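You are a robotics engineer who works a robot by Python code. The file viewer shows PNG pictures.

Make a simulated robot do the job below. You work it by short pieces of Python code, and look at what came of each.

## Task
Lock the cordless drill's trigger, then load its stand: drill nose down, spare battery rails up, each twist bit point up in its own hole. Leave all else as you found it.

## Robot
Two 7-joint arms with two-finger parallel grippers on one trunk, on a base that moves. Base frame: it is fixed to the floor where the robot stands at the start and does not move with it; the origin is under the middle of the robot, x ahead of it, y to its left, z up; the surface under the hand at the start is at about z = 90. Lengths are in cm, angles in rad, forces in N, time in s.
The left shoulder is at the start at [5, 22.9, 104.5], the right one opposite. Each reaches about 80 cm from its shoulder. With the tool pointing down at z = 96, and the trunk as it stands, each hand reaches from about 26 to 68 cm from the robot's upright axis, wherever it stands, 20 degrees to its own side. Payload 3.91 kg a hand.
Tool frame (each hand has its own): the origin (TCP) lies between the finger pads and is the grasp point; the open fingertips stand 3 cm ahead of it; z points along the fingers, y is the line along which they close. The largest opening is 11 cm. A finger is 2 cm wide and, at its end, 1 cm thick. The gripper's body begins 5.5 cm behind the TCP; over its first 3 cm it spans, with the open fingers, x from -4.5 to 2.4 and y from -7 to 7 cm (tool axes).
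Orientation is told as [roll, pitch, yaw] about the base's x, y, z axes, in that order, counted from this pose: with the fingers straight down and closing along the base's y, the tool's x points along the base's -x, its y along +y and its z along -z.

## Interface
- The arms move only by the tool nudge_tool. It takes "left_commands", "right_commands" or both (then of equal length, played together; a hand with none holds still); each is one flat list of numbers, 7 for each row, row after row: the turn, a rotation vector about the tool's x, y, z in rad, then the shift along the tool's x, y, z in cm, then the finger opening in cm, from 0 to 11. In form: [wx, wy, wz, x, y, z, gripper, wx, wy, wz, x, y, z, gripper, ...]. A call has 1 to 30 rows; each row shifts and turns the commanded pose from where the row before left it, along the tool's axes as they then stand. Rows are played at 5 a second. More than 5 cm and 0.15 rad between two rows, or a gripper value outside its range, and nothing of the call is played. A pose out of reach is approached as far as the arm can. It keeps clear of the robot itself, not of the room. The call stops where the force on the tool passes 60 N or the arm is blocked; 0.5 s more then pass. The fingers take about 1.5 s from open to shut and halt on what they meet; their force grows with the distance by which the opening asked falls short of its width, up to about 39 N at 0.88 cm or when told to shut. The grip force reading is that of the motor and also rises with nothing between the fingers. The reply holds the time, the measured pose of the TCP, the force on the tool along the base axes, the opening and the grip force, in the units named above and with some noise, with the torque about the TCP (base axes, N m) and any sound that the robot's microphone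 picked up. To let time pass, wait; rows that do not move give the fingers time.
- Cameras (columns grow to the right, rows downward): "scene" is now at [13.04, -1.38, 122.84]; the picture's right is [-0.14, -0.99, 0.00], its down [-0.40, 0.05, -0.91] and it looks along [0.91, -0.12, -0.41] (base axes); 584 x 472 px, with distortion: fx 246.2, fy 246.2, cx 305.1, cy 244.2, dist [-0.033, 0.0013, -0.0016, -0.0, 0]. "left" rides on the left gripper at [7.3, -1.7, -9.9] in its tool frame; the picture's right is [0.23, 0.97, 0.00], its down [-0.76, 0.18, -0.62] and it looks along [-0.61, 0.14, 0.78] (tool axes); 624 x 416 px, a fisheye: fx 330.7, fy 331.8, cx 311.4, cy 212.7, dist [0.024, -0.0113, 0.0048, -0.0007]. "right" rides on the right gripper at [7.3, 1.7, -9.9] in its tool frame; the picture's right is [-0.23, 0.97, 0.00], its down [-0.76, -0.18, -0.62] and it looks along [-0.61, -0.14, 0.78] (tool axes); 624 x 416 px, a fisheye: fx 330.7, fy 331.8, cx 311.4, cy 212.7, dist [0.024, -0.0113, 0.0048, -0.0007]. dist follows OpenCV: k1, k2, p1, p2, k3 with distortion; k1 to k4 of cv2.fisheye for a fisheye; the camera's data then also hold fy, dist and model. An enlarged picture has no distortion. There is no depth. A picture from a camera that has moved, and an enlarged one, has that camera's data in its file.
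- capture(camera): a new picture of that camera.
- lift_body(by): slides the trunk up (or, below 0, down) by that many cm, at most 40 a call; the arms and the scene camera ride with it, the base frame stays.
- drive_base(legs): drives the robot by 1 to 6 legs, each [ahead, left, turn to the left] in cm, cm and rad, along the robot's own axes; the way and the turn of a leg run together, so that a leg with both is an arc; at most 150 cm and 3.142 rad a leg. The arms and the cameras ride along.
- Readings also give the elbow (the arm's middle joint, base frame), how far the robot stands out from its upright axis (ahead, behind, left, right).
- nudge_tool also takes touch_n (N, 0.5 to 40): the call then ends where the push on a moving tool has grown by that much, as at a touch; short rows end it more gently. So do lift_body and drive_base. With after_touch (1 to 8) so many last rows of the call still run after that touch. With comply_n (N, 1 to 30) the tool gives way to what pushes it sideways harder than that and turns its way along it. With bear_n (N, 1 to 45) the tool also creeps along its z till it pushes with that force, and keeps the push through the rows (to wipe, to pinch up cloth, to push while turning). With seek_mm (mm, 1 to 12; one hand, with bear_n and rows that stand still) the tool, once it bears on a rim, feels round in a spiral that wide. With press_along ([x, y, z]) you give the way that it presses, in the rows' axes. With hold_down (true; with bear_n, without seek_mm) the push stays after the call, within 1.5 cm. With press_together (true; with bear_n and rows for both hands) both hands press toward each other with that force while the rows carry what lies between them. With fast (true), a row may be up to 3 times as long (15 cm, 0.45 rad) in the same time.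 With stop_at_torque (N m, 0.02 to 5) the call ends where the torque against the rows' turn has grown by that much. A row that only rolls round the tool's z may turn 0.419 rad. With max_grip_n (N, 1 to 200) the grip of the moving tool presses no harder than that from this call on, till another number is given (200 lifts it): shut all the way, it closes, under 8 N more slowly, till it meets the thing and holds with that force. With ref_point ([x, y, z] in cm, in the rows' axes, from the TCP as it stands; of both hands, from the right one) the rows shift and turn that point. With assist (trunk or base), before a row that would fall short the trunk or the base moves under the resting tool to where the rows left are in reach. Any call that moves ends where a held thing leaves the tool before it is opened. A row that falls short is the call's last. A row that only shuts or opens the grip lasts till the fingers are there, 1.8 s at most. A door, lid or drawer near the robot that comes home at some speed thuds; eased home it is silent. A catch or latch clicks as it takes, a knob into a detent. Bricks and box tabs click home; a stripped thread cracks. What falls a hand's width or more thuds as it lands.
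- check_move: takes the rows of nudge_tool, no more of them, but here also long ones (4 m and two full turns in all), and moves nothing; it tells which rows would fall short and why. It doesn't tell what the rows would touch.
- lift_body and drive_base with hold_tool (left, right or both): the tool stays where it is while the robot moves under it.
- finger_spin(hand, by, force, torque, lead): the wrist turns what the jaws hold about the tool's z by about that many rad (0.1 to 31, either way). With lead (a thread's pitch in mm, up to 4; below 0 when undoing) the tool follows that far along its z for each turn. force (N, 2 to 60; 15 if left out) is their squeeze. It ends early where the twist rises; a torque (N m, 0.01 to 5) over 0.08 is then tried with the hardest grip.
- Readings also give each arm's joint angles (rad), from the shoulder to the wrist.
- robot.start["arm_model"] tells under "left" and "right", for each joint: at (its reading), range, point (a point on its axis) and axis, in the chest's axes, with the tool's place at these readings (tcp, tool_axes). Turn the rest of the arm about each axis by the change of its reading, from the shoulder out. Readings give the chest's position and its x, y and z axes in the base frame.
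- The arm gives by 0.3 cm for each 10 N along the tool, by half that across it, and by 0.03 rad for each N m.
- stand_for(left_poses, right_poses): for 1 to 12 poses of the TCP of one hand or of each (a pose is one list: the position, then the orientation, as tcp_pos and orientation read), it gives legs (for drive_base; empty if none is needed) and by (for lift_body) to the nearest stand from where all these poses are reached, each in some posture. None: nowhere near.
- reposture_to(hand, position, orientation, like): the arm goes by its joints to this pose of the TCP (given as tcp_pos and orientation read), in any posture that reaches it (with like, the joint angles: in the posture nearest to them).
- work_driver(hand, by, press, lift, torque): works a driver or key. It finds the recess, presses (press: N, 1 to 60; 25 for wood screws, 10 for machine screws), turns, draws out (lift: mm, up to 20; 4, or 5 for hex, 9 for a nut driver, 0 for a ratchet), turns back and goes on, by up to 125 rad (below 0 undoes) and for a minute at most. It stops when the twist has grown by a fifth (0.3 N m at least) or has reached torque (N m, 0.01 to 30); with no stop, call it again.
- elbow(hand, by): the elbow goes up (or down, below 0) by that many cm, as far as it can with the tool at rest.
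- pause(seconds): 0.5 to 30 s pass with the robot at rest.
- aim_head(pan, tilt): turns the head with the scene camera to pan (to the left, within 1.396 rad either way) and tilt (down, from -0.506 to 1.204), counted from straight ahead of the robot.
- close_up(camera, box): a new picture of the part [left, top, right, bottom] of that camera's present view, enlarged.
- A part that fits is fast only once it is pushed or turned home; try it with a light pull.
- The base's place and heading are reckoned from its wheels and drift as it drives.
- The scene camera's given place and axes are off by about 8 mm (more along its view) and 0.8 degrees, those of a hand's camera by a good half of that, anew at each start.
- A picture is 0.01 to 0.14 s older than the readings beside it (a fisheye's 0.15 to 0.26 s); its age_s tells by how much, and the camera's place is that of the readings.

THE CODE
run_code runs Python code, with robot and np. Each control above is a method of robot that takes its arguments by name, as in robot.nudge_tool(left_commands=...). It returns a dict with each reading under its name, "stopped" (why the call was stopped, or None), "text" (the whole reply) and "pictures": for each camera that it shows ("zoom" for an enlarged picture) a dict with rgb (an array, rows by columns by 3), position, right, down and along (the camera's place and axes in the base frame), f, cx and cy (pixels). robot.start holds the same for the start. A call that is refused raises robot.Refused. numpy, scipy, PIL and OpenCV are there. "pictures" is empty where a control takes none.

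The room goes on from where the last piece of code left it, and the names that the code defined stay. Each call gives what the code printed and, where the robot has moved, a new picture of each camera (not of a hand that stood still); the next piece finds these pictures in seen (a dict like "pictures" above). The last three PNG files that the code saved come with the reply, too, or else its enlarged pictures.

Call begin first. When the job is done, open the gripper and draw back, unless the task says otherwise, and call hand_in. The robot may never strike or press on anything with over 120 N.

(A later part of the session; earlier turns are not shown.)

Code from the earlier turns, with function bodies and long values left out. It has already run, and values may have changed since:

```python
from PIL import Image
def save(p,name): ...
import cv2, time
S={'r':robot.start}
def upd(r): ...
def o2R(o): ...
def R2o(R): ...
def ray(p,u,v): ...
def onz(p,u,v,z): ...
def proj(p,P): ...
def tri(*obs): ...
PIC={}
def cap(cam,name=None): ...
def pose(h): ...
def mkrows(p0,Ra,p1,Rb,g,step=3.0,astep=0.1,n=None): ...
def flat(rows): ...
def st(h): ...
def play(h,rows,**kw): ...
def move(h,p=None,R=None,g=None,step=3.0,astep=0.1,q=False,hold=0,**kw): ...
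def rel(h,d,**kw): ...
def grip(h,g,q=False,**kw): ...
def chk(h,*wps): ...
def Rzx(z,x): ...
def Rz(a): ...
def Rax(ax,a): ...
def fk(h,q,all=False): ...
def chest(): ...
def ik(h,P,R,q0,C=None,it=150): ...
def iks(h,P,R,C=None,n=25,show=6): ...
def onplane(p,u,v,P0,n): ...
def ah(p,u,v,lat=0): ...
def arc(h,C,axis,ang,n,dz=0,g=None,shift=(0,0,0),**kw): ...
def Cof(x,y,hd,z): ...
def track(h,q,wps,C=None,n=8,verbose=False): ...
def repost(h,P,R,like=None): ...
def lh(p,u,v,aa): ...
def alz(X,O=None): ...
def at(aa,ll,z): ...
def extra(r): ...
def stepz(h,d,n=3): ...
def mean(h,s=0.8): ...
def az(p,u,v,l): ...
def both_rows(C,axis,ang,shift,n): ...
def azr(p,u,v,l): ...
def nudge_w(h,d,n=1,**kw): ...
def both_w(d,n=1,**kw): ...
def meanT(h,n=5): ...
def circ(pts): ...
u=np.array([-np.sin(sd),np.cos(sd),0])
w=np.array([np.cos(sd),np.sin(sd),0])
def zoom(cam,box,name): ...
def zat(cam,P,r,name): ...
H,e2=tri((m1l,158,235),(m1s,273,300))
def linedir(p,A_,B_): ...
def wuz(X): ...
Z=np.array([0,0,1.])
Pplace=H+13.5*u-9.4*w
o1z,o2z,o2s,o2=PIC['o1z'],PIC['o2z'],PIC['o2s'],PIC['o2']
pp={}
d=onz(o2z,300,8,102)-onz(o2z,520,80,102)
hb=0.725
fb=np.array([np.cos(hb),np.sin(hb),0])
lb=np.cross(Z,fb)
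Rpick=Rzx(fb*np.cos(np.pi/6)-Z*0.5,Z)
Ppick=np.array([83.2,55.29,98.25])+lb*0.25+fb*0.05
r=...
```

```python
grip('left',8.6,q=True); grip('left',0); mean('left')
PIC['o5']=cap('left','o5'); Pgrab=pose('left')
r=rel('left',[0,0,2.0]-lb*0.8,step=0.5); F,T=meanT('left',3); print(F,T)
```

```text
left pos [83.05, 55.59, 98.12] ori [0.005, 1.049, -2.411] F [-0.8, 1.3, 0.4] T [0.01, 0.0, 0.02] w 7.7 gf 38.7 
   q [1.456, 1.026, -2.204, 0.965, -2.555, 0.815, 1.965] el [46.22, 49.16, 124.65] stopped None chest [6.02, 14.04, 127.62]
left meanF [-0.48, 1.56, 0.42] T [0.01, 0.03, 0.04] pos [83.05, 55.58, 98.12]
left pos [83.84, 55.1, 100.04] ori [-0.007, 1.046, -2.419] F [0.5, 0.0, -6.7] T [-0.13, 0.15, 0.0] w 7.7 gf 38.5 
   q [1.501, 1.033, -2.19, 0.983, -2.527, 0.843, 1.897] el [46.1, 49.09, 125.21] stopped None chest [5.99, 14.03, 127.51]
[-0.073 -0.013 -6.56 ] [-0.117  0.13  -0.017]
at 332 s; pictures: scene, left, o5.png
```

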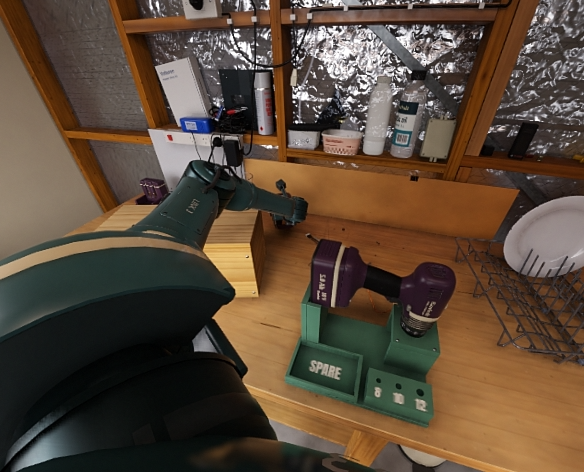

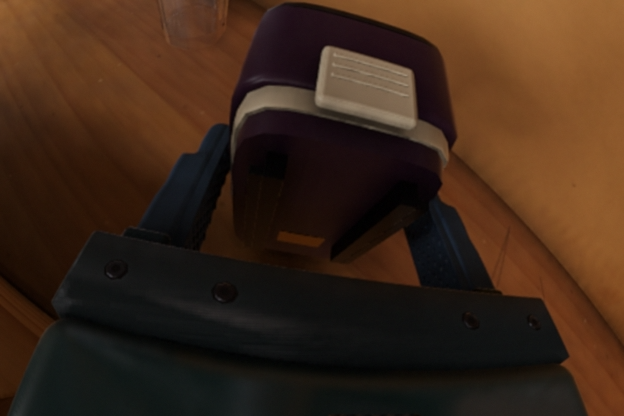

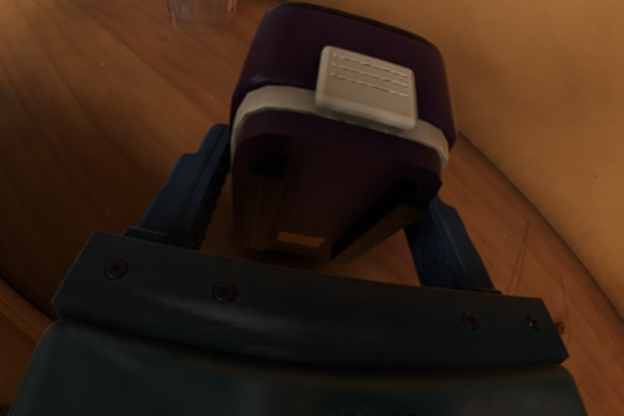

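```python
Rplace=Rzx(0.5*u-0.866*Z,-u)
Rmid=Rzx([0.35,0.5,-0.8],Z)
wps=[(np.array([80,48.5,108.]),Rpick),(np.array([72,44,124.]),Rpick),(np.array([50,38,127.]),Rmid),(np.array([36,25,122.]),Rplace),(np.array([34.5,20,104.]),Rplace)]
r=chk('left',*wps)
print(track('left',S['r']['left_joint angles'],wps))
if 'short' not in r['text']:
    for P_,R_ in wps[:4]:
        r=move('left',P_,R_,step=1.5,astep=0.06)
        if r['stopped']: break
upd(robot.aim_head(pan=0.6,tilt=0.9))
```

```text
left hand would fall short: row 3, 4 (row 3: joint 1, 3, 6 at its end (1 is at the shoulder); short by 2.3 cm and 0.052 rad; another posture of the arm reaches the last pose; with assist the robot looks for a place from which the rows are in reach)
(np.float64(0.029999999999999805), np.float64(0.05031448027684426), np.float64(125.80080263826542), [array([ 1.76,  1.16, -2.16,  1.42, -2.57,  1.2 ,  1.83]), array([ 2.13,  1.31, -2.03,  1.84, -2.46,  1.67,  1.58]), array([ 2.94,  1.14, -2.54,  2.31, -1.52,  1.98,  2.19]), array([ 2.49,  0.74, -2.06,  2.37, -0.79,  1.77,  0.35]), array([ 2.01,  0.37, -2.27,  2.32, -1.22,  1.32,  0.63])])
at 333 s; pictures: scene
```

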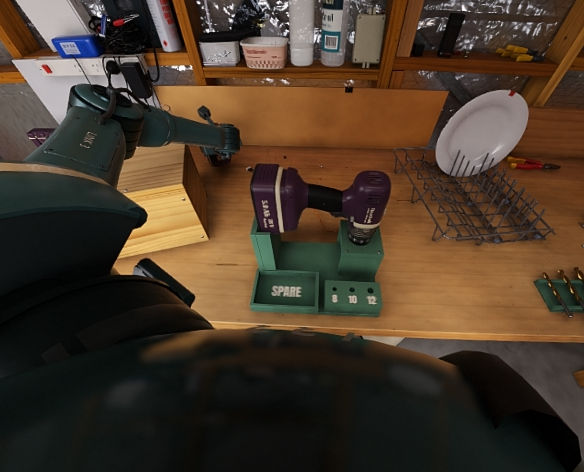

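```python
for P_,R_ in wps[:2]:
    r=move('left',P_,R_,step=1.5,astep=0.06)
qn=S['r']['left_joint angles']
for C in (Cof(-2,6,0.0,127),Cof(-2,0,0.0,127),Cof(0,0,0.12,127)):
    c,A=C; p0,R0_=fk('left',qn); print(c,'hand at',A@p0+c)
    wp2=[(np.array([50,40,126.]),Rzx([0.2,0.55,-0.8],[0.7,-0.2,0.2])),(np.array([36,24,120.]),Rplace),(np.array([35,20,102.]),Rplace),(Pplace,Rplace)]
    print(track('left',qn,wp2,C))
```

```text
left pos [79.9, 48.37, 107.95] ori [0.0, 1.05, -2.416] F [0.0, 0.2, -6.3] T [-0.14, 0.15, 0.0] w 7.7 gf 38.3 
   q [1.758, 1.161, -2.166, 1.426, -2.567, 1.204, 1.841] el [43.89, 52.35, 129.19] stopped None chest [5.99, 14.03, 127.54]
left pos [71.94, 44.01, 124.15] ori [0.0, 1.05, -2.418] F [-0.7, 0.7, -7.0] T [-0.13, 0.09, 0.03] w 7.7 gf 38.5 
   q [2.143, 1.306, -2.051, 1.845, -2.463, 1.665, 1.583] el [40.21, 55.72, 132.54] stopped None chest [5.98, 14.02, 127.56]
[ -2.   6. 127.] hand at [ 45.6    60.596 123.409]
(np.float64(0.04339024725243612), np.float64(0.0009512551909409076), np.float64(127.18413080612639), [array([ 2.16,  0.76, -1.96,  1.59, -1.75,  1.83,  0.54]), array([ 2.06,  0.53, -1.82,  1.92, -1.25,  1.96, -0.14]), array([ 1.72,  0.35, -2.01,  1.89, -1.52,  1.68,  0.06]), array([ 1.61,  0.29, -2.07,  1.58, -1.62,  1.6 , -0.15])])
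[ -2.   0. 127.] hand at [ 45.6    54.596 123.409]
(np.float64(0.055937993220447346), np.float64(0.0008769829476356489), np.float64(128.1151606059389), [array([ 2.19,  0.87, -2.  ,  1.57, -1.81,  1.78,  0.41]), array([ 2.12,  0.71, -1.91,  1.99, -1.31,  1.95, -0.27]), array([ 1.76,  0.53, -2.08,  1.99, -1.59,  1.65, -0.01]), array([ 1.65,  0.45, -2.12,  1.67, -1.67,  1.56, -0.21])])
[  0.   0. 127.] hand at [ 40.722  59.902 123.409]
(np.float64(0.08063716622497141), np.float64(0.0008728527598554668), np.float64(127.8936432441797), [array([ 2.15,  0.73, -1.97,  1.54, -1.77,  1.74,  0.41]), array([ 2.1 ,  0.57, -1.86,  1.96, -1.3 ,  1.93, -0.28]), array([ 1.75,  0.39, -2.06,  1.96, -1.58,  1.65, -0.03]), array([ 1.63,  0.31, -2.1 ,  1.63, -1.67,  1.56, -0.23])])
at 339 s; pictures: scene, left
```

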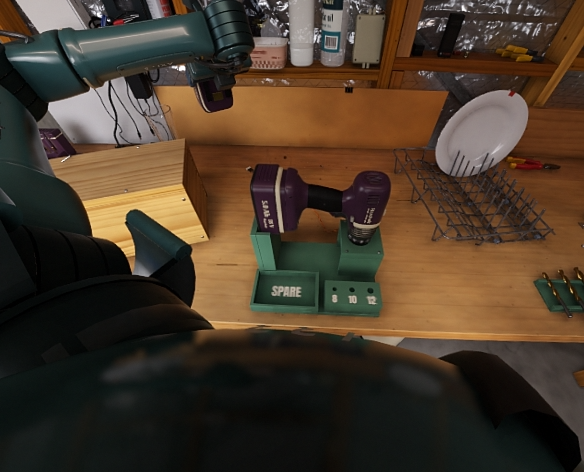

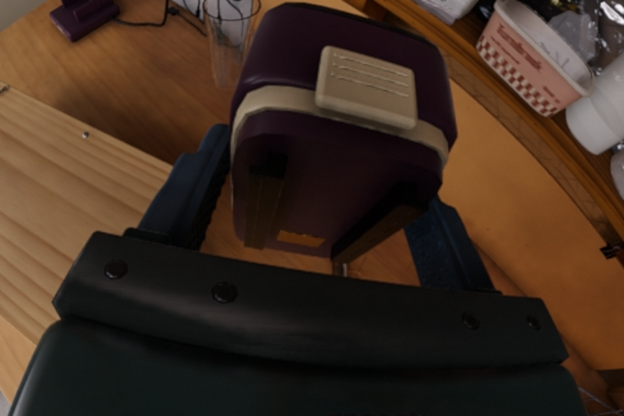

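```python
def goto(x,y,h,**kw):
    x0,y0,h0=S['r']['robot x, y, heading']; d=Rz(-h0)@np.array([x-x0,y-y0,0])
    legs=[[float(d[0]),float(d[1]),0]]
    if abs(h-h0)>0.005: legs.append([0,0,float(h-h0)])
    r=upd(robot.drive_base(legs=legs,**kw)); extra(r); print(r['robot x, y, heading'],r['stopped']); return r
goto(0,3,0.1); st('left')
wp2=[(np.array([42,42,124.]),Rzx([0.2,0.55,-0.8],[0.7,-0.2,0.2])),(np.array([34,26,116.]),Rplace),(np.array([33,20,105.]),Rplace)]
r=chk('left',*wp2)
if 'short' not in r['text']:
    for P_,R_ in wp2[:2]:
        r=move('left',P_,R_,step=1.5,astep=0.06)
        if r['stopped']: break
upd(robot.aim_head(pan=0.3,tilt=0.85))
```

```text
[0.22, 3.6, 0.099] None
left pos [42.15, 62.64, 124.2] ori [0.0, 1.047, -1.891] F [0.2, 0.0, -7.0] T [-0.16, 0.07, 0.0] w 7.7 gf 38.9 
   q [2.145, 1.307, -2.051, 1.845, -2.463, 1.665, 1.583] el [8.65, 56.89, 132.17] stopped None chest [0.22, 3.52, 127.85]
every row is in reach
left pos [41.92, 42.01, 123.85] ori [-0.622, 0.126, 2.969] F [-0.6, -0.1, -6.9] T [-0.1, 0.04, -0.01] w 7.7 gf 39.5 
   q [2.199, 0.953, -1.96, 1.963, -1.768, 1.848, 0.625] el [16.64, 52.79, 138.5] stopped None chest [0.28, 3.47, 127.83]
left pos [34.17, 25.73, 116.08] ori [0.0, -0.524, 1.708] F [0.2, -0.9, -6.5] T [-0.1, -0.03, -0.02] w 7.7 gf 38.7 
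   q [2.11, 0.541, -1.99, 2.075, -1.293, 1.775, -0.15] el [25.54, 43.48, 140.76] stopped None chest [0.19, 3.5, 127.57]
at 354 s; pictures: scene, right, left
```

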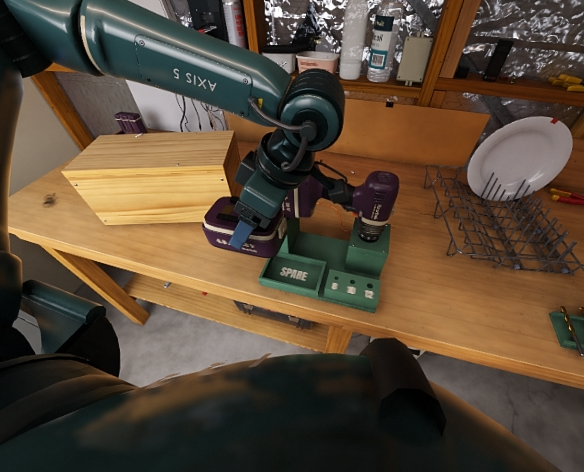

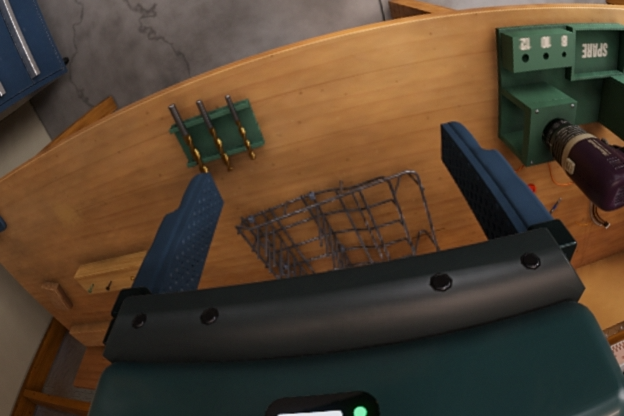

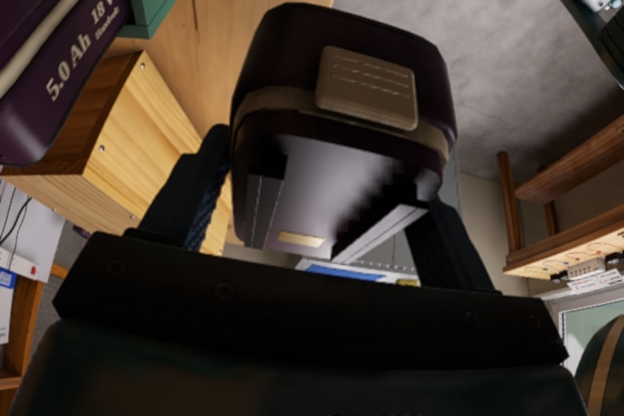

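```python
zv=u*np.cos(0.3)+w*np.sin(0.3)-0.2*Z
Rrv=Rzx(zv,w); Prv=H-10*u-19*w; Prv[2]=103
r=chk('right',(Prv+[2,-6,12],Rrv),(Prv,Rrv))
if 'short' in r['text']: iks('right',Prv,Rrv)
else:
    move('right',Prv+[2,-6,12],Rrv,g=0,q=True); move('right',Prv,Rrv,touch_n=4)
    zat('right',Pplace+[0,0,-3],90,'p1r')
zat('scene',Pplace+[0,-5,-3],80,'p1s')
```

```text
right hand would fall short: row 1, 2 (row 1: joint 4 at its end (1 is at the shoulder); short by 12.2 cm and 1.763 rad; another posture of the arm reaches the last pose; with assist the robot looks for a place from which the rows are in reach)
  m 0.37 [-0.17 -0.03  0.23  2.15 -1.76  1.61  0.35] el [  4. -19.  97.] wr [ 32. -22. 107.]
  m 0.37 [-0.13  0.8  -0.3   2.15 -1.27  0.75  0.29] el [  9. -41. 106.] wr [ 32. -22. 107.]
  m 0.37 [ 0.42  1.19 -1.07  2.15 -0.48  0.36 -0.31] el [ 17. -46. 116.] wr [ 32. -22. 107.]
  m 0.37 [ 1.37  1.17 -2.16  2.15  0.66  0.39 -1.32] el [ 23. -45. 124.] wr [ 32. -22. 107.]
  m 0.37 [ 0.39  1.18 -1.03  2.15 -0.52  0.36 -0.27] el [ 16. -46. 116.] wr [ 32. -22. 107.]
  m 0.28 [ 1.48  1.14 -2.29  2.15  0.79  0.43 -1.43] el [ 24. -45. 125.] wr [ 32. -22. 107.]
at 354 s; pictures: scene, p1s.png
```

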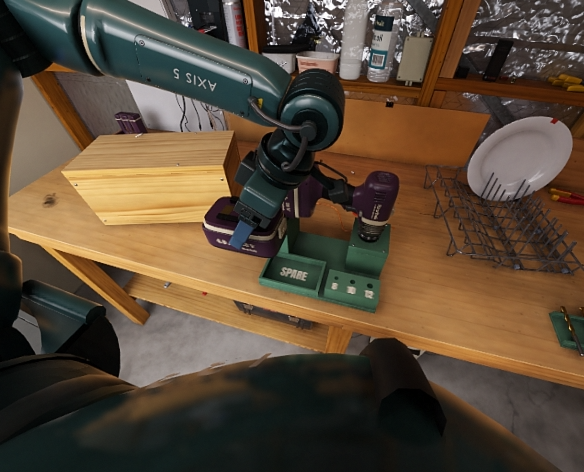

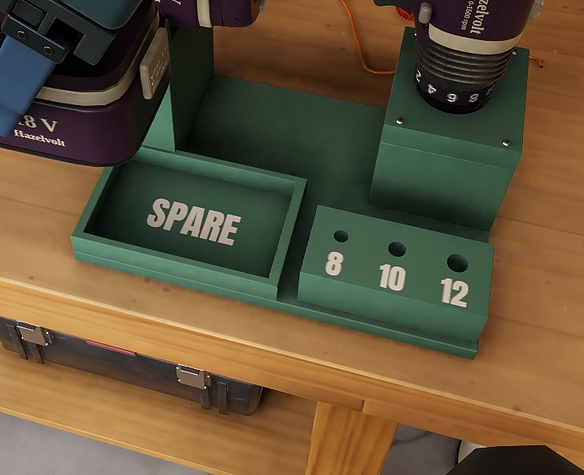

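```python
zv=u*np.cos(0.3)-w*np.sin(0.3)-0.25*Z
Rrv=Rzx(zv,-w); Prv=H-14*u-9.5*w; Prv[2]=103
r=chk('right',(Prv+[0,-4,14],Rrv),(Prv,Rrv))
if 'short' in r['text']: iks('right',Prv,Rrv)
else:
    move('right',Prv+[0,-4,14],Rrv,g=0,q=True); move('right',Prv,Rrv,touch_n=4)
    zat('right',Pplace+[0,-4,-3],90,'p1r')
```

```text
every row is in reach
right pos [45.14, -6.36, 103.08] ori [1.324, 0.073, 0.41] F [-0.3, 0.4, 0.6] T [0.0, 0.0, 0.0] w 0.01 gf 30.4 
   q [0.944, 0.829, -1.25, 1.37, 2.566, -1.337, -0.11] el [27.98, -38.38, 115.31] stopped None chest [0.23, 3.47, 127.85]
at 365 s; pictures: scene, right, p1r.png
```

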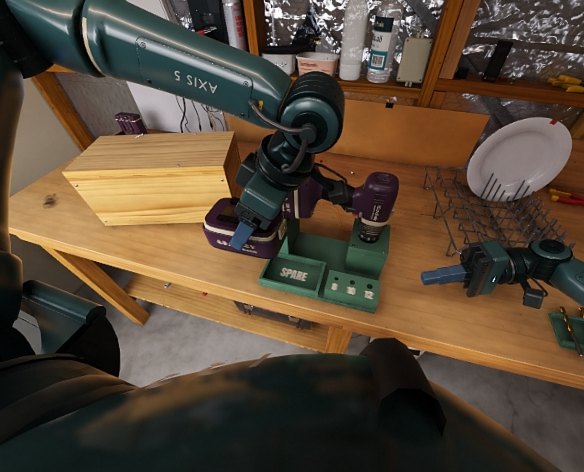

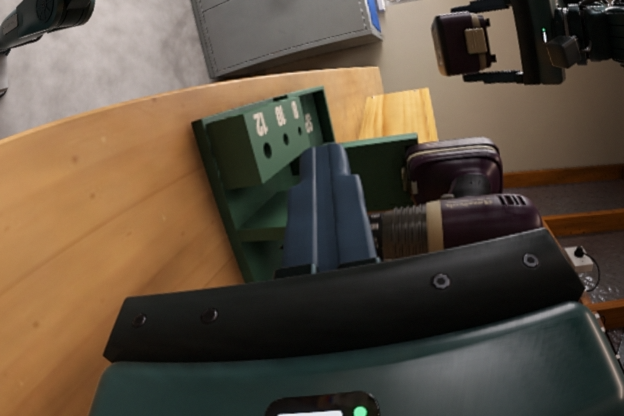

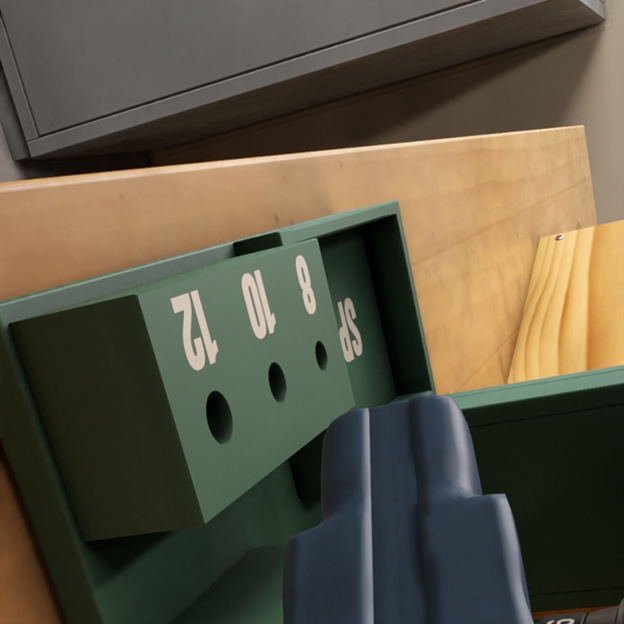

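```python
move('right',Prv+[0,0,4]+1.5*w,Rrv,g=11,q=True)
zat('right',Pplace+[0,-2,-3],65,'p2r')
p1s=PIC['p1s']; p1r=PIC['p1r']
for k,(A_,B_) in dict(outFL=((398,202),(70,236)),outFR=((281,233),(277,285)),h8=((321,355),(341,236)),h10=((277,382),(397,249)),h12=((219,417),(457,263))).items():
    X,e=tri((p1r,*A_),(p1s,*B_)); print(k,X,wuz(X),e)
```

```text
outFL [36.319 29.741 93.407] [-13.665  23.108  93.407] [0.1, 0.1]
outFR [38.225 15.471 93.511] [-13.667   8.711  93.511] [0.1, 0.1]
h8 [42.29  12.63  95.259] [-10.016   5.357  95.259] [0.12, 0.12]
h10 [42.779  9.007 95.257] [-10.011   1.7    95.257] [0.15, 0.15]
h12 [43.284  5.215 95.251] [-10.014  -2.125  95.251] [0.17, 0.17]
at 365 s; pictures: scene, right, p2r.png
```

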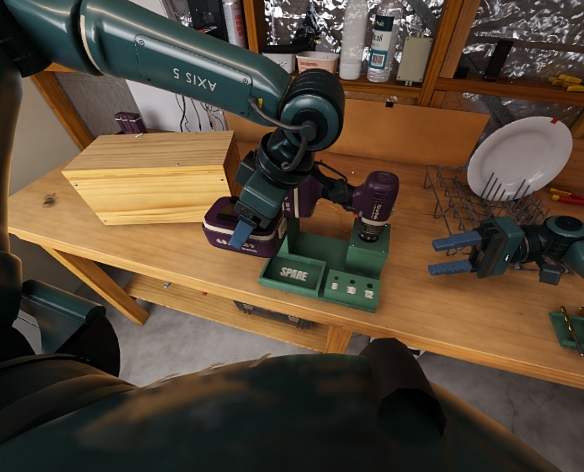

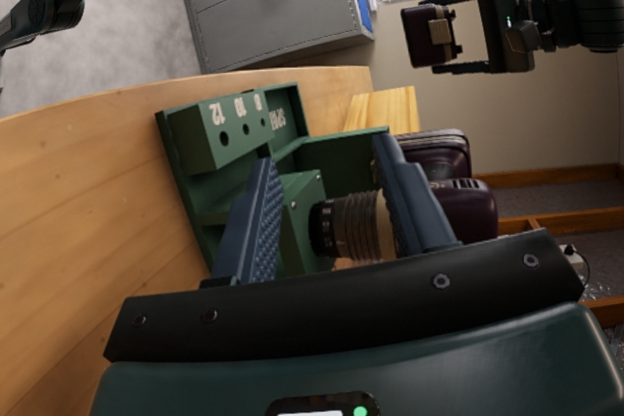

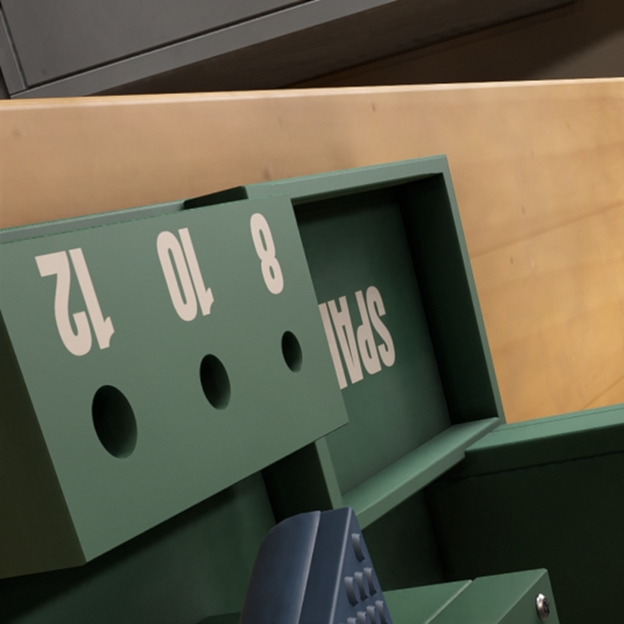

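```python
p2r=PIC['p2r']
for k,uv in dict(inFL=(442,173),inBL=(498,417),inBR=(342,497),outFL=(445,155),outFR=(246,186),inF=(294,205)).items(): print(k,wuz(onz(p2r,*uv,93.4)))
print('floor',wuz(onplane(p2r,400,187,H+u*22.4,u)),wuz(onplane(p2r,451,425,H+u*22.4,u)))
for k,uv in dict(inFL=(80,232),inFR=(270,277),inBR=(297,183),outBR=(307,179)).items(): print(k,wuz(onz(p1s,*uv,93.4)))
def WU(ww,uu,z): P=H+ww*w+uu*u; P=P.copy(); P[2]=z; return P
move('left',WU(-17,13.7,108),Rplace,step=1.5,q=True)
r=move('left',WU(-16,13.7,100.3),Rplace,step=1.0,touch_n=3)
r=move('left',WU(-12.5,13.7,100.3),Rplace,step=0.7,touch_n=3)
zat('right',WU(-9,12,100),130,'p3r')
zat('scene',WU(-9,12,100),90,'p3s')
```

```text
inFL [-13.261  23.421  93.4  ]
inBL [-5.066 23.624 93.4  ]
inBR [-5.604 10.391 93.4  ]
outFL [-13.796  24.07   93.4  ]
outFR [-13.737   9.662  93.4  ]
inF [-13.106  12.02   93.4  ]
floor [-13.131  22.4    92.237] [-5.255 22.4   92.086]
inFL [-13.291  22.545  93.4  ]
inFR [-13.264   9.273  93.4  ]
inBR [-5.315  9.238 93.4  ]
outBR [-4.777  8.626 93.4  ]
left pos [35.18, 20.13, 100.38] ori [0.003, -0.526, 1.698] F [-0.4, -0.3, -6.0] T [-0.08, -0.04, -0.01] w 7.7 gf 38.3 
   q [1.763, 0.262, -2.136, 1.901, -1.529, 1.552, 0.031] el [32.23, 36.08, 132.12] stopped None chest [0.23, 3.43, 127.61]
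left pos [38.62, 20.76, 100.29] ori [0.001, -0.521, 1.705] F [-0.2, 0.7, -6.6] T [-0.11, -0.01, 0.0] w 7.7 gf 39.0 
   q [1.768, 0.257, -2.145, 1.784, -1.522, 1.543, -0.08] el [32.17, 36.01, 132.1] stopped None chest [0.21, 3.35, 127.41]
at 373 s; pictures: scene, right, left, p3r.png, p3s.png
```

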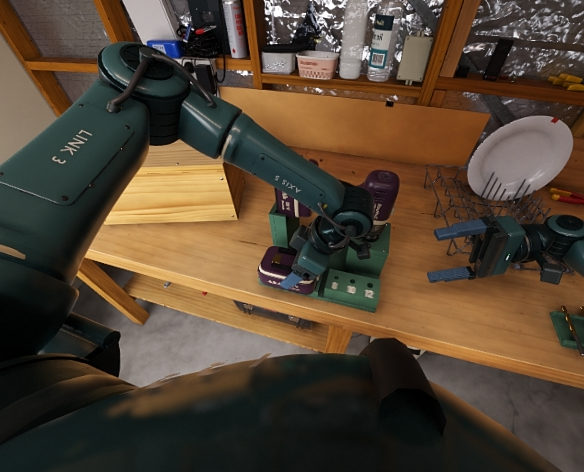

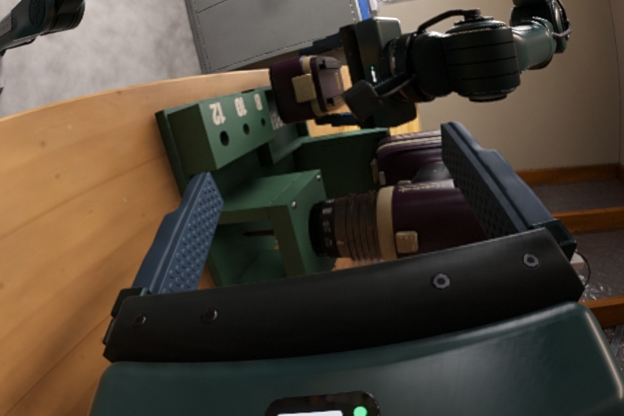

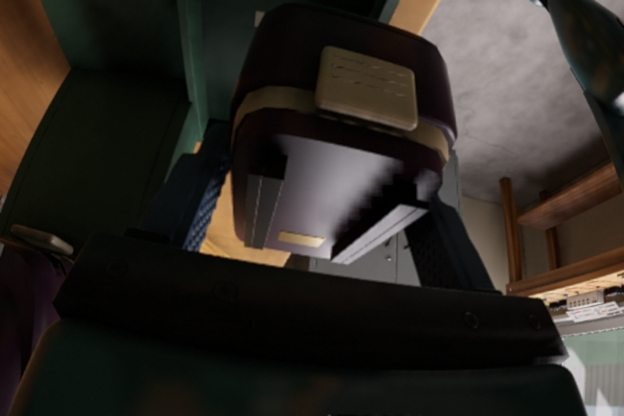

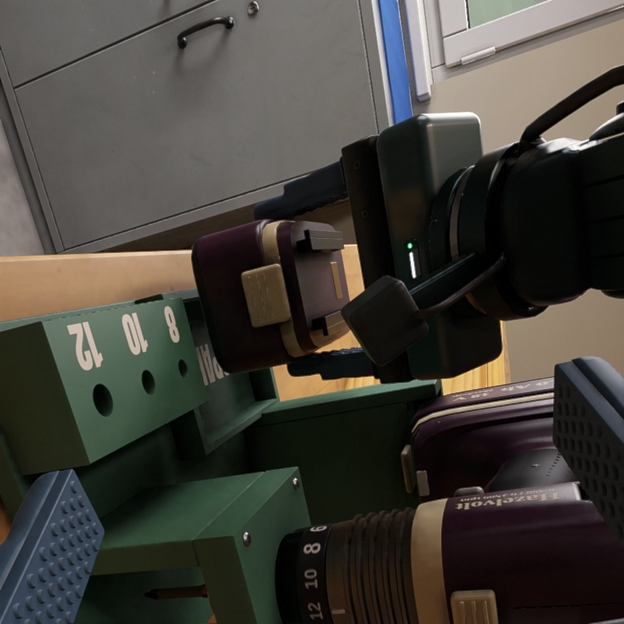

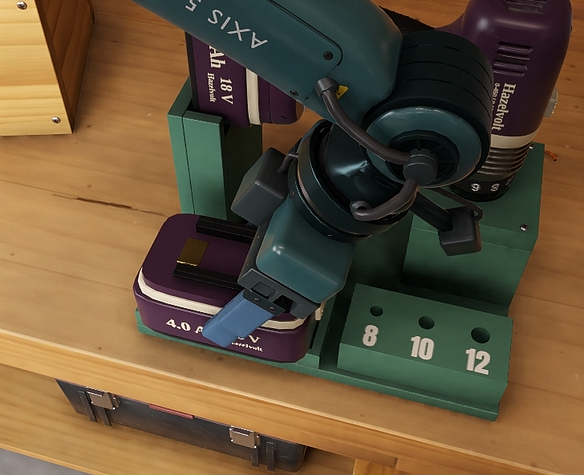

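```python
p3r,p3s=PIC['p3r'],PIC['p3s']
PL,RL=pose('left'); print('tcp',wuz(PL))
wn=wuz(PL)[0]
for k,(uv,dw) in dict(left=((133,290),-2.8),right=((311,335),-2.8),botL=((150,331),-3.6),botR=((285,362),-3.6),band=((200,318),-3.7),btn=((324,310),-1.3),gold=((192,252),0)).items(): print(k,wuz(onplane(p3s,*uv,H+w*(wn+dw),w)))
for k,(uv,uu) in dict(botN=((192,250),10.5),botF=((222,372),10.5),sideN=((225,229),11),sideF=((255,371),11),btn=((266,296),9.3)).items(): print(k,wuz(onplane(p3r,*uv,H+u*uu,u)))
print(wuz(tri((p3r,336,280),(p3s,192,252))[0]),wuz(tri((p3r,266,296),(p3s,322,305))[0]))
```

```text
tcp [-12.575  13.901 100.29 ]
left [-15.375  21.667  98.873]
right [-15.375   9.073  98.478]
botL [-16.175  20.584  95.332]
botR [-16.175  10.622  95.59 ]
band [-16.275  16.49   98.828]
btn [-13.875   8.586  99.457]
gold [-12.575  18.201 100.825]
botN [-15.577  10.5    95.406]
botF [-9.02  10.5   95.405]
sideN [-16.169  11.     97.351]
sideF [-8.671 11.    97.217]
btn [-12.432   9.3    99.427]
[-12.547  18.188 100.986] [-12.816   8.958  99.244]
at 373 s; pictures: none, as the robot has not moved
```

```python
print('rail',wuz(onplane(p3r,343,149,H+u*9.2,u)),wuz(onplane(p3r,378,383,H+u*9.2,u)))
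r=move('left',WU(-12.5,14.05,98.9),Rplace,step=0.4,touch_n=2)
r=move('left',WU(-9.35,14.05,98.9),Rplace,step=0.3,touch_n=2)
print(wuz(pose('left')[0])); mean('left')
zat('right',WU(-9,12,98),90,'p4r')
zat('scene',WU(-9,14,96),70,'p4s')
zoom('left',[150,0,500,140],'p4l')
```

```text
rail [-17.793   9.2   104.627] [ -7.063   9.2   104.484]
left pos [38.75, 20.72, 99.01] ori [0.001, -0.521, 1.705] F [-0.3, -0.6, -6.6] T [-0.13, -0.01, 0.04] w 7.7 gf 38.7 
   q [1.74, 0.25, -2.161, 1.768, -1.545, 1.524, -0.075] el [32.4, 35.64, 131.58] stopped None chest [0.21, 3.35, 127.41]
left pos [41.67, 21.56, 98.84] ori [-0.004, -0.527, 1.707] F [1.0, 0.8, -6.4] T [-0.09, -0.02, 0.0] w 7.7 gf 38.9 
   q [1.724, 0.239, -2.164, 1.653, -1.553, 1.527, -0.173] el [32.55, 35.27, 131.04] stopped None chest [0.22, 3.36, 127.41]
[-9.446 14.289 98.84 ]
left meanF [0.0, 0.17, -6.62] T [-0.13, -0.01, -0.01] pos [41.67, 21.54, 98.86]
at 379 s; pictures: scene, left, p4r.png, p4s.png, p4l.png
```

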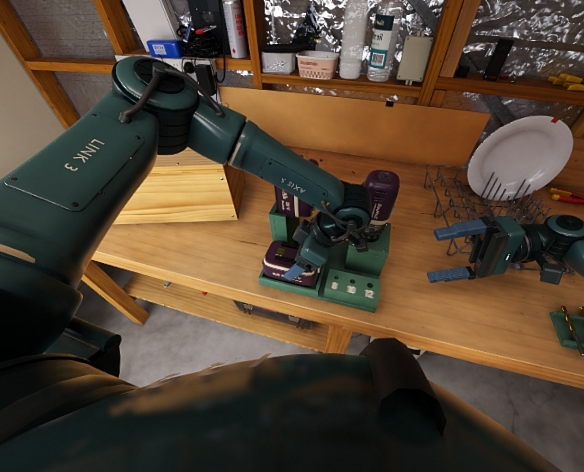

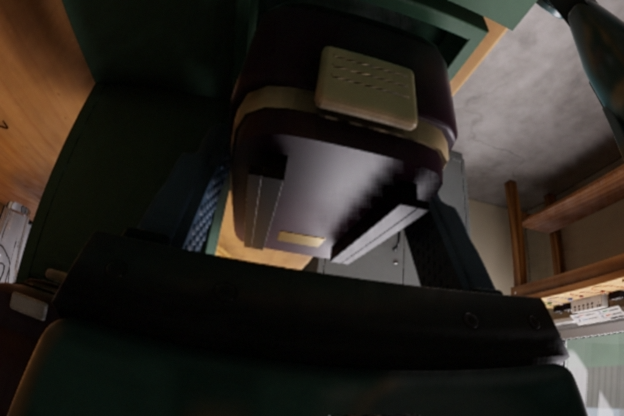

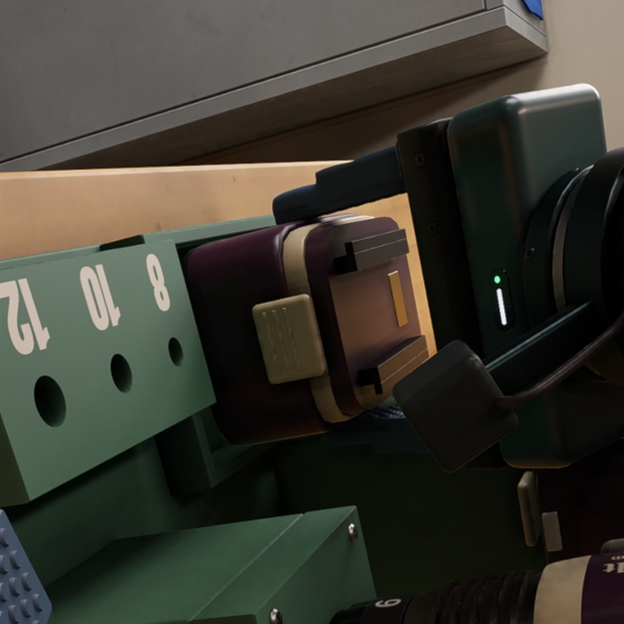

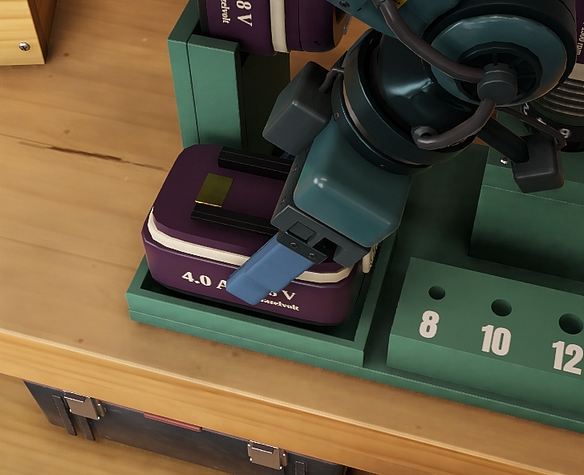

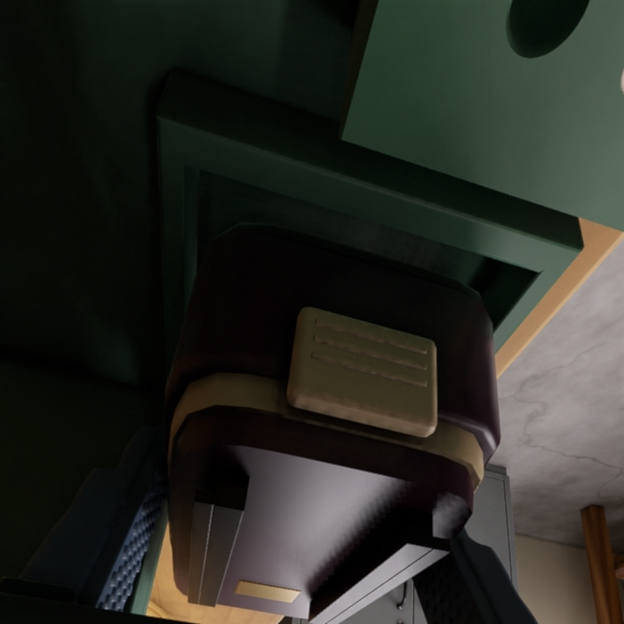

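```python
p4l=PIC['p4l']
A_,B_=onz(p4l,188,167,93.4),onz(p4l,543,271,93.4); print(wuz(A_),wuz(B_),wuz((A_+B_)/2))
A_,B_=onz(p4l,243,223,94.0),onz(p4l,470,290,94.0); print(wuz(A_),wuz(B_),wuz((A_+B_)/2))
print(wuz(onz(p4l,188,290,93.4)),wuz(onz(p4l,494,332,93.4)))
r=move('left',WU(-9.35,14.25,95.6),Rplace,step=0.2,touch_n=4)
print(wuz(pose('left')[0])); mean('left')
zat('scene',WU(-9,14,96),70,'p5s')
zat('right',WU(-9,12,96),70,'p5r')
```

```text
[-5.816  8.956 93.4  ] [-13.712   8.897  93.4  ] [-9.764  8.926 93.4  ]
[-7.067  9.324 94.   ] [-12.197   9.353  94.   ] [-9.632  9.338 94.   ]
[-5.841 11.737 93.4  ] [-13.69   10.612  93.4  ]
  >> stopped in row 12 (left hand): the force on the tool changed by as much as was asked; the commanded pose now lies on the row's line, as far along as the tool got
left pos [41.86, 21.61, 96.96] ori [-0.002, -0.53, 1.705] F [-1.0, -0.2, -5.6] T [-0.06, -0.02, 0.01] w 7.7 gf 38.9 
   q [1.686, 0.222, -2.178, 1.614, -1.573, 1.508, -0.175] el [32.54, 35.02, 129.56] stopped stopped in row 12 (left hand): the force on the tool changed by as much as was asked; the commanded pose now lies on the row's line, as far along as the tool got chest [0.2, 3.34, 127.41]
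[-9.251 14.314 96.96 ]
left meanF [-0.06, 0.18, -5.99] T [-0.09, 0.0, 0.01] pos [41.94, 21.35, 97.01]
at 383 s; pictures: scene, left, p5s.png, p5r.png
```

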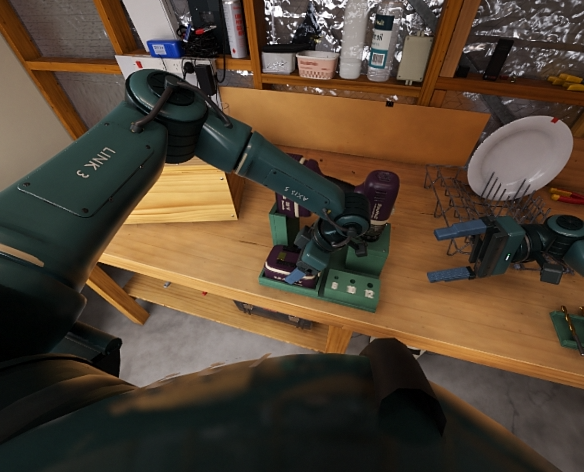

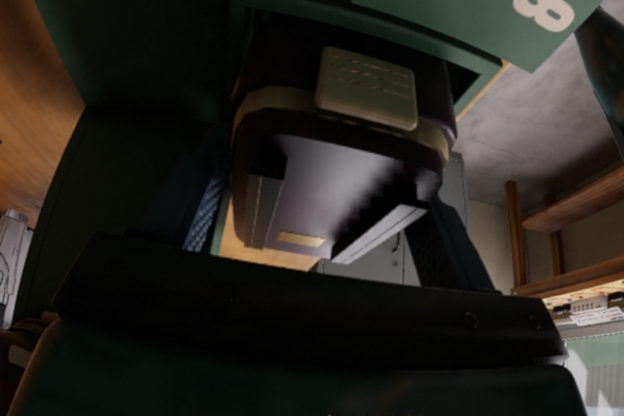

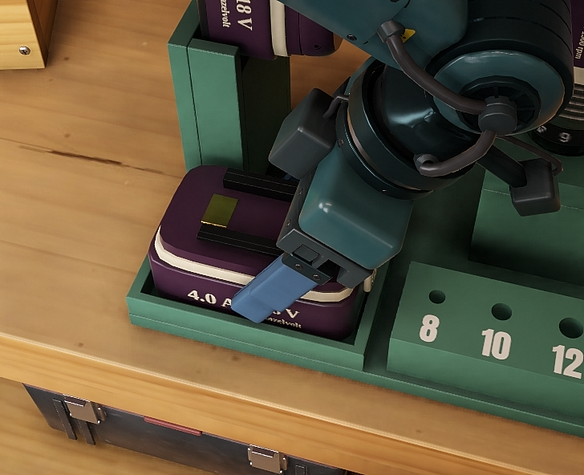

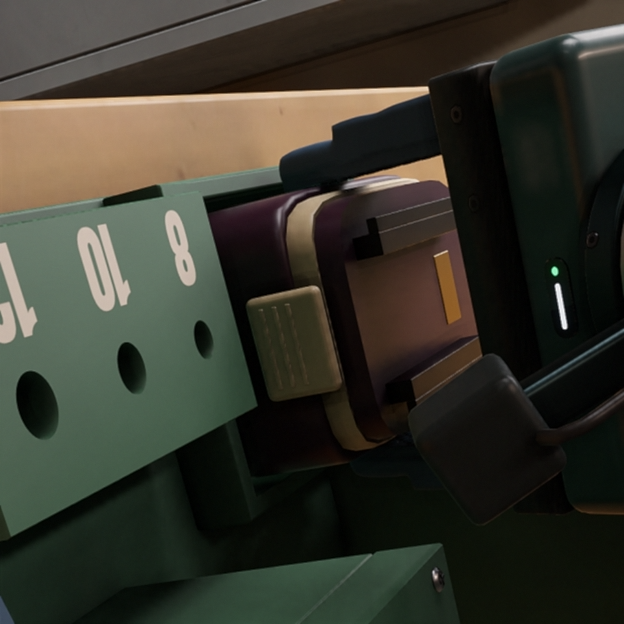

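```python
for i in range(6):
    nudge_w('left',[0,0,-0.15]); r=mean('left',0.6)
    if r['left_mean force'][2]>1.5: break
zat('scene',WU(-9,14,96),70,'p6s')
```

```text
left meanF [-0.07, -0.08, -3.83] T [0.03, -0.01, 0.01] pos [41.93, 21.5, 97.05]
left meanF [-0.63, 0.7, 2.75] T [-0.06, 0.06, 0.05] pos [41.94, 21.5, 97.05]
at 384 s; pictures: scene, p6s.png
```

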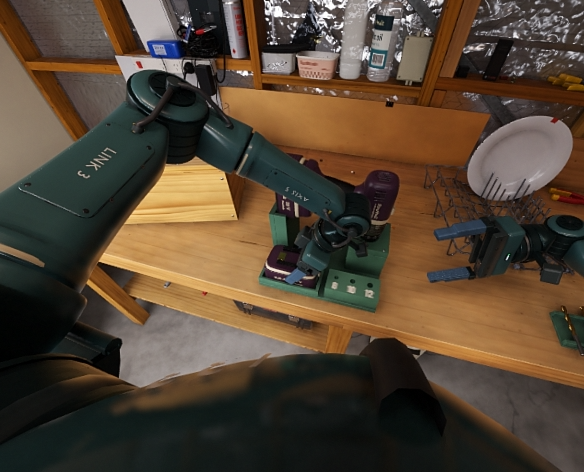

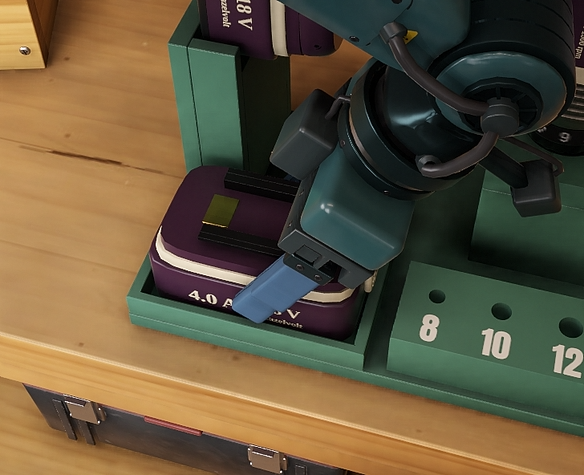

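```python
grip('left',8.3,q=True); grip('left',9.0,q=True); mean('left')
PL,RL=pose('left')
r=move('left',PL-RL[:,2]*6.0,RL,step=0.7,touch_n=3)
r=move('left',pose('left')[0]-9*w+[0,0,1],RL,step=1.0,touch_n=3)
r=move('left',WU(-20,30,116),RL,step=2,q=True)
zat('scene',WU(-9,12,96),75,'p7s')
zat('right',WU(-9,12,96),70,'p7r')
```

```text
left meanF [0.14, 0.13, 0.18] T [0.0, 0.04, 0.01] pos [41.94, 21.54, 97.06]
left pos [42.16, 18.55, 102.09] ori [-0.003, -0.531, 1.708] F [-0.3, 0.2, -0.3] T [-0.05, 0.03, 0.0] w 9.0 gf 0.1 
   q [1.759, 0.176, -2.096, 1.607, -1.484, 1.602, -0.18] el [32.91, 33.72, 132.16] stopped None chest [0.16, 3.32, 127.46]
left pos [33.28, 17.3, 103.04] ori [-0.003, -0.528, 1.705] F [0.5, -0.7, 0.2] T [-0.03, -0.01, 0.04] w 9.0 gf 0.1 
   q [1.798, 0.208, -2.061, 1.944, -1.45, 1.606, 0.113] el [32.57, 34.39, 133.7] stopped None chest [0.15, 3.32, 127.46]
at 398 s; pictures: scene, left, p7s.png, p7r.png
```

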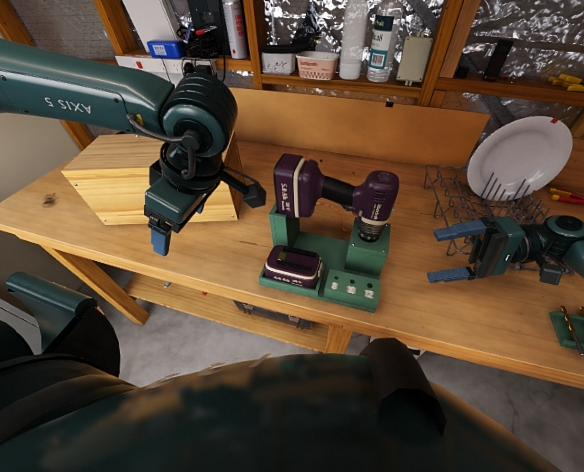

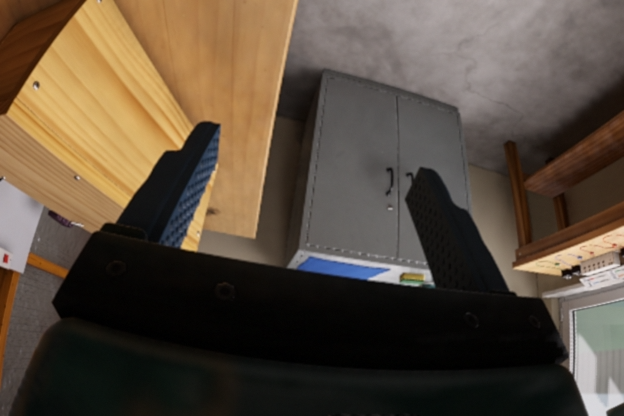

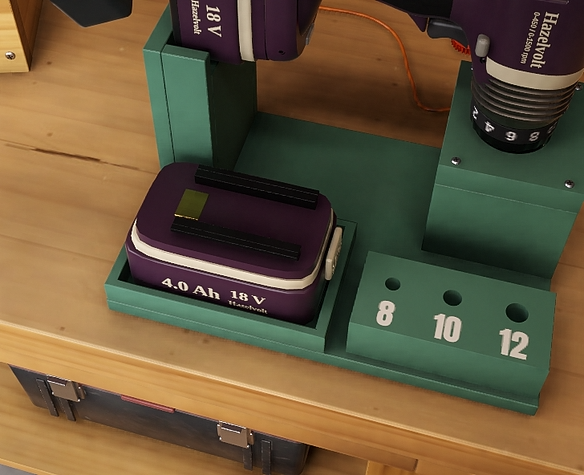

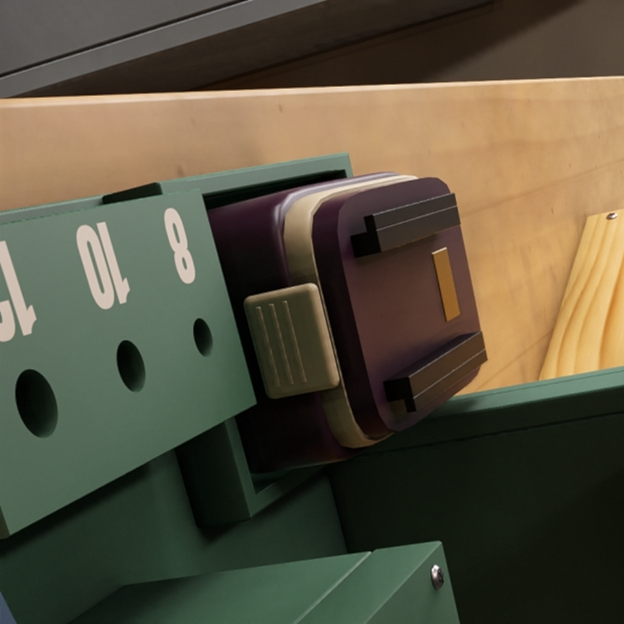

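```python
PR,RR=pose('right')
move('right',PR+[-2,-12,6],RR,q=True)
move('right',[46,-32,108],Rzx([0,0,-1],-w),g=4)
goto(-1.5,-9,0.12)
upd(robot.aim_head(pan=-0.5,tilt=0.75))
r=move('right',[48,-45,103],Rzx([0,0,-1],-w))
PIC['q1']=cap('right'); zat('right',[52,-43,92.4],125,'q1z')
zat('scene',[52,-43,92.4],45,'q1s')
```

```text
right pos [46.03, -31.8, 108.22] ori [-0.005, -0.002, 0.133] F [0.0, 0.2, 0.3] T [-0.04, 0.02, -0.02] w 4.04 gf 0.0 
   q [1.244, 1.299, -1.194, 1.82, 1.496, -1.651, 0.471] el [20.33, -47.22, 124.83] stopped None chest [0.17, 3.53, 127.5]
[-1.34, -9.88, 0.121] None
right pos [47.99, -44.89, 103.25] ori [-0.002, 0.004, 0.132] F [0.3, -0.4, 0.1] T [-0.04, -0.03, 0.04] w 4.04 gf 0.1 
   q [1.168, 1.229, -1.229, 1.663, 1.435, -1.546, 0.405] el [21.33, -58.57, 123.09] stopped None chest [-1.39, -9.55, 127.4]
at 408 s; pictures: scene, right, left, q1z.png, q1s.png
```

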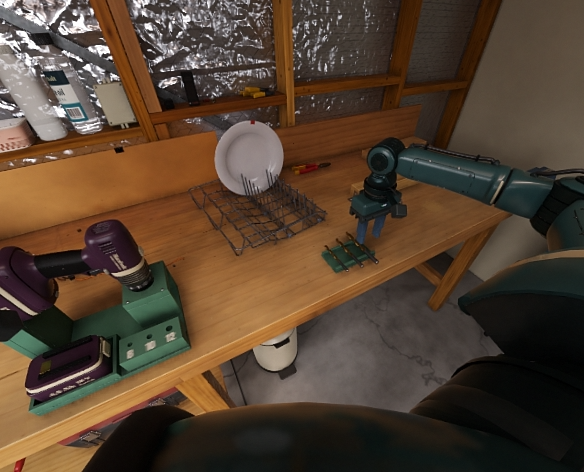

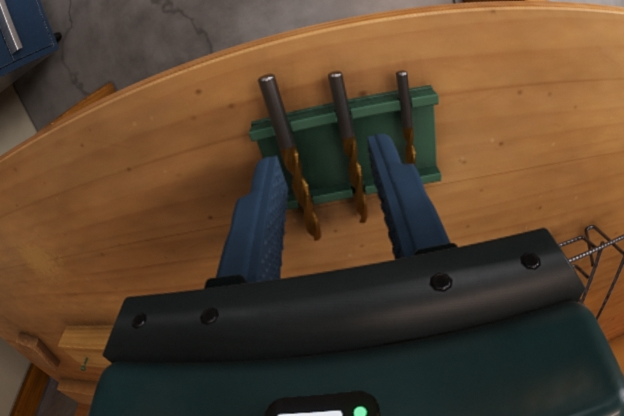

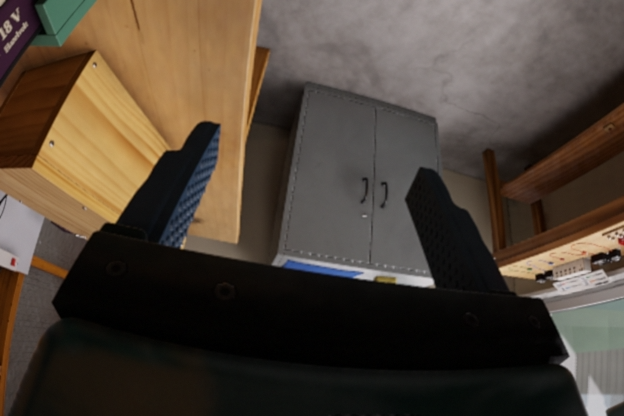

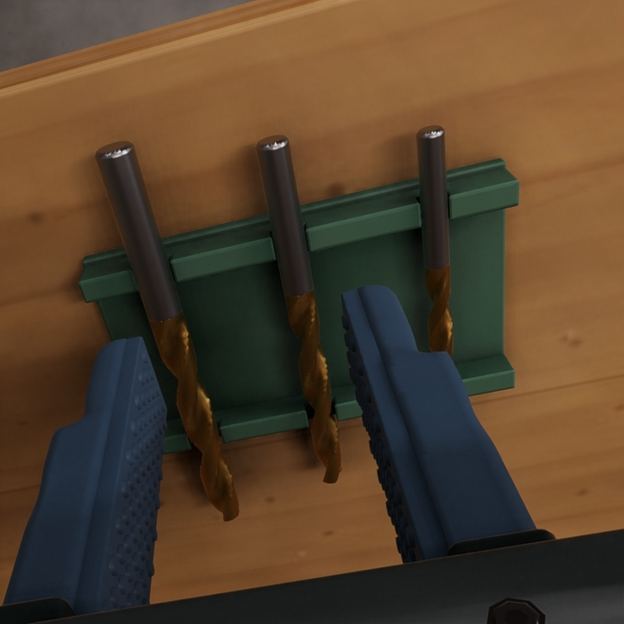

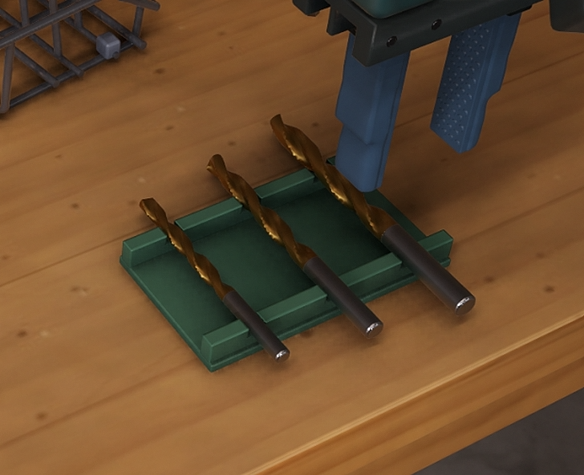

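```python
views=[]
def grabview(h):
    upd(robot.pause(seconds=0.5)); r=robot.capture(camera=h); p=r['pictures'][h]; P,R=pose(h); return dict(p=p,P=P,R=R)
grip('right',11,q=True)
Cb=np.array([52,-43,92.])
for yaw,tilt,zz,off in [(0,0,106,5),(0.9,0,108,5),(-0.9,0,108,5),(-1.5,0.0,107,4),(0,-0.45,108,-2),(0.3,0.4,110,12),(0,0,114,7)]:
    f_=Rz(yaw)@w; R_=Rax(np.cross(Z,f_),-tilt)@Rzx([0,0,-1],-f_)
    P_=Cb-f_*off; P_[2]=zz
    r=robot.check_move(right_commands=flat(mkrows(*pose('right'),P_,R_,11,n=1)))
    if 'short' in r['text']: print('skip',yaw,tilt); continue
    move('right',P_,R_,q=True); views.append(grabview('right'))
mos=np.vstack([np.hstack([cv2.resize(v['p']['rgb'],(312,208)) for v in (views+views)[i:i+4]]) for i in (0,4)])
Image.fromarray(mos).save('c.png'); print(len(views))
```

```text
7
at 430 s; pictures: scene, right, c.png
```

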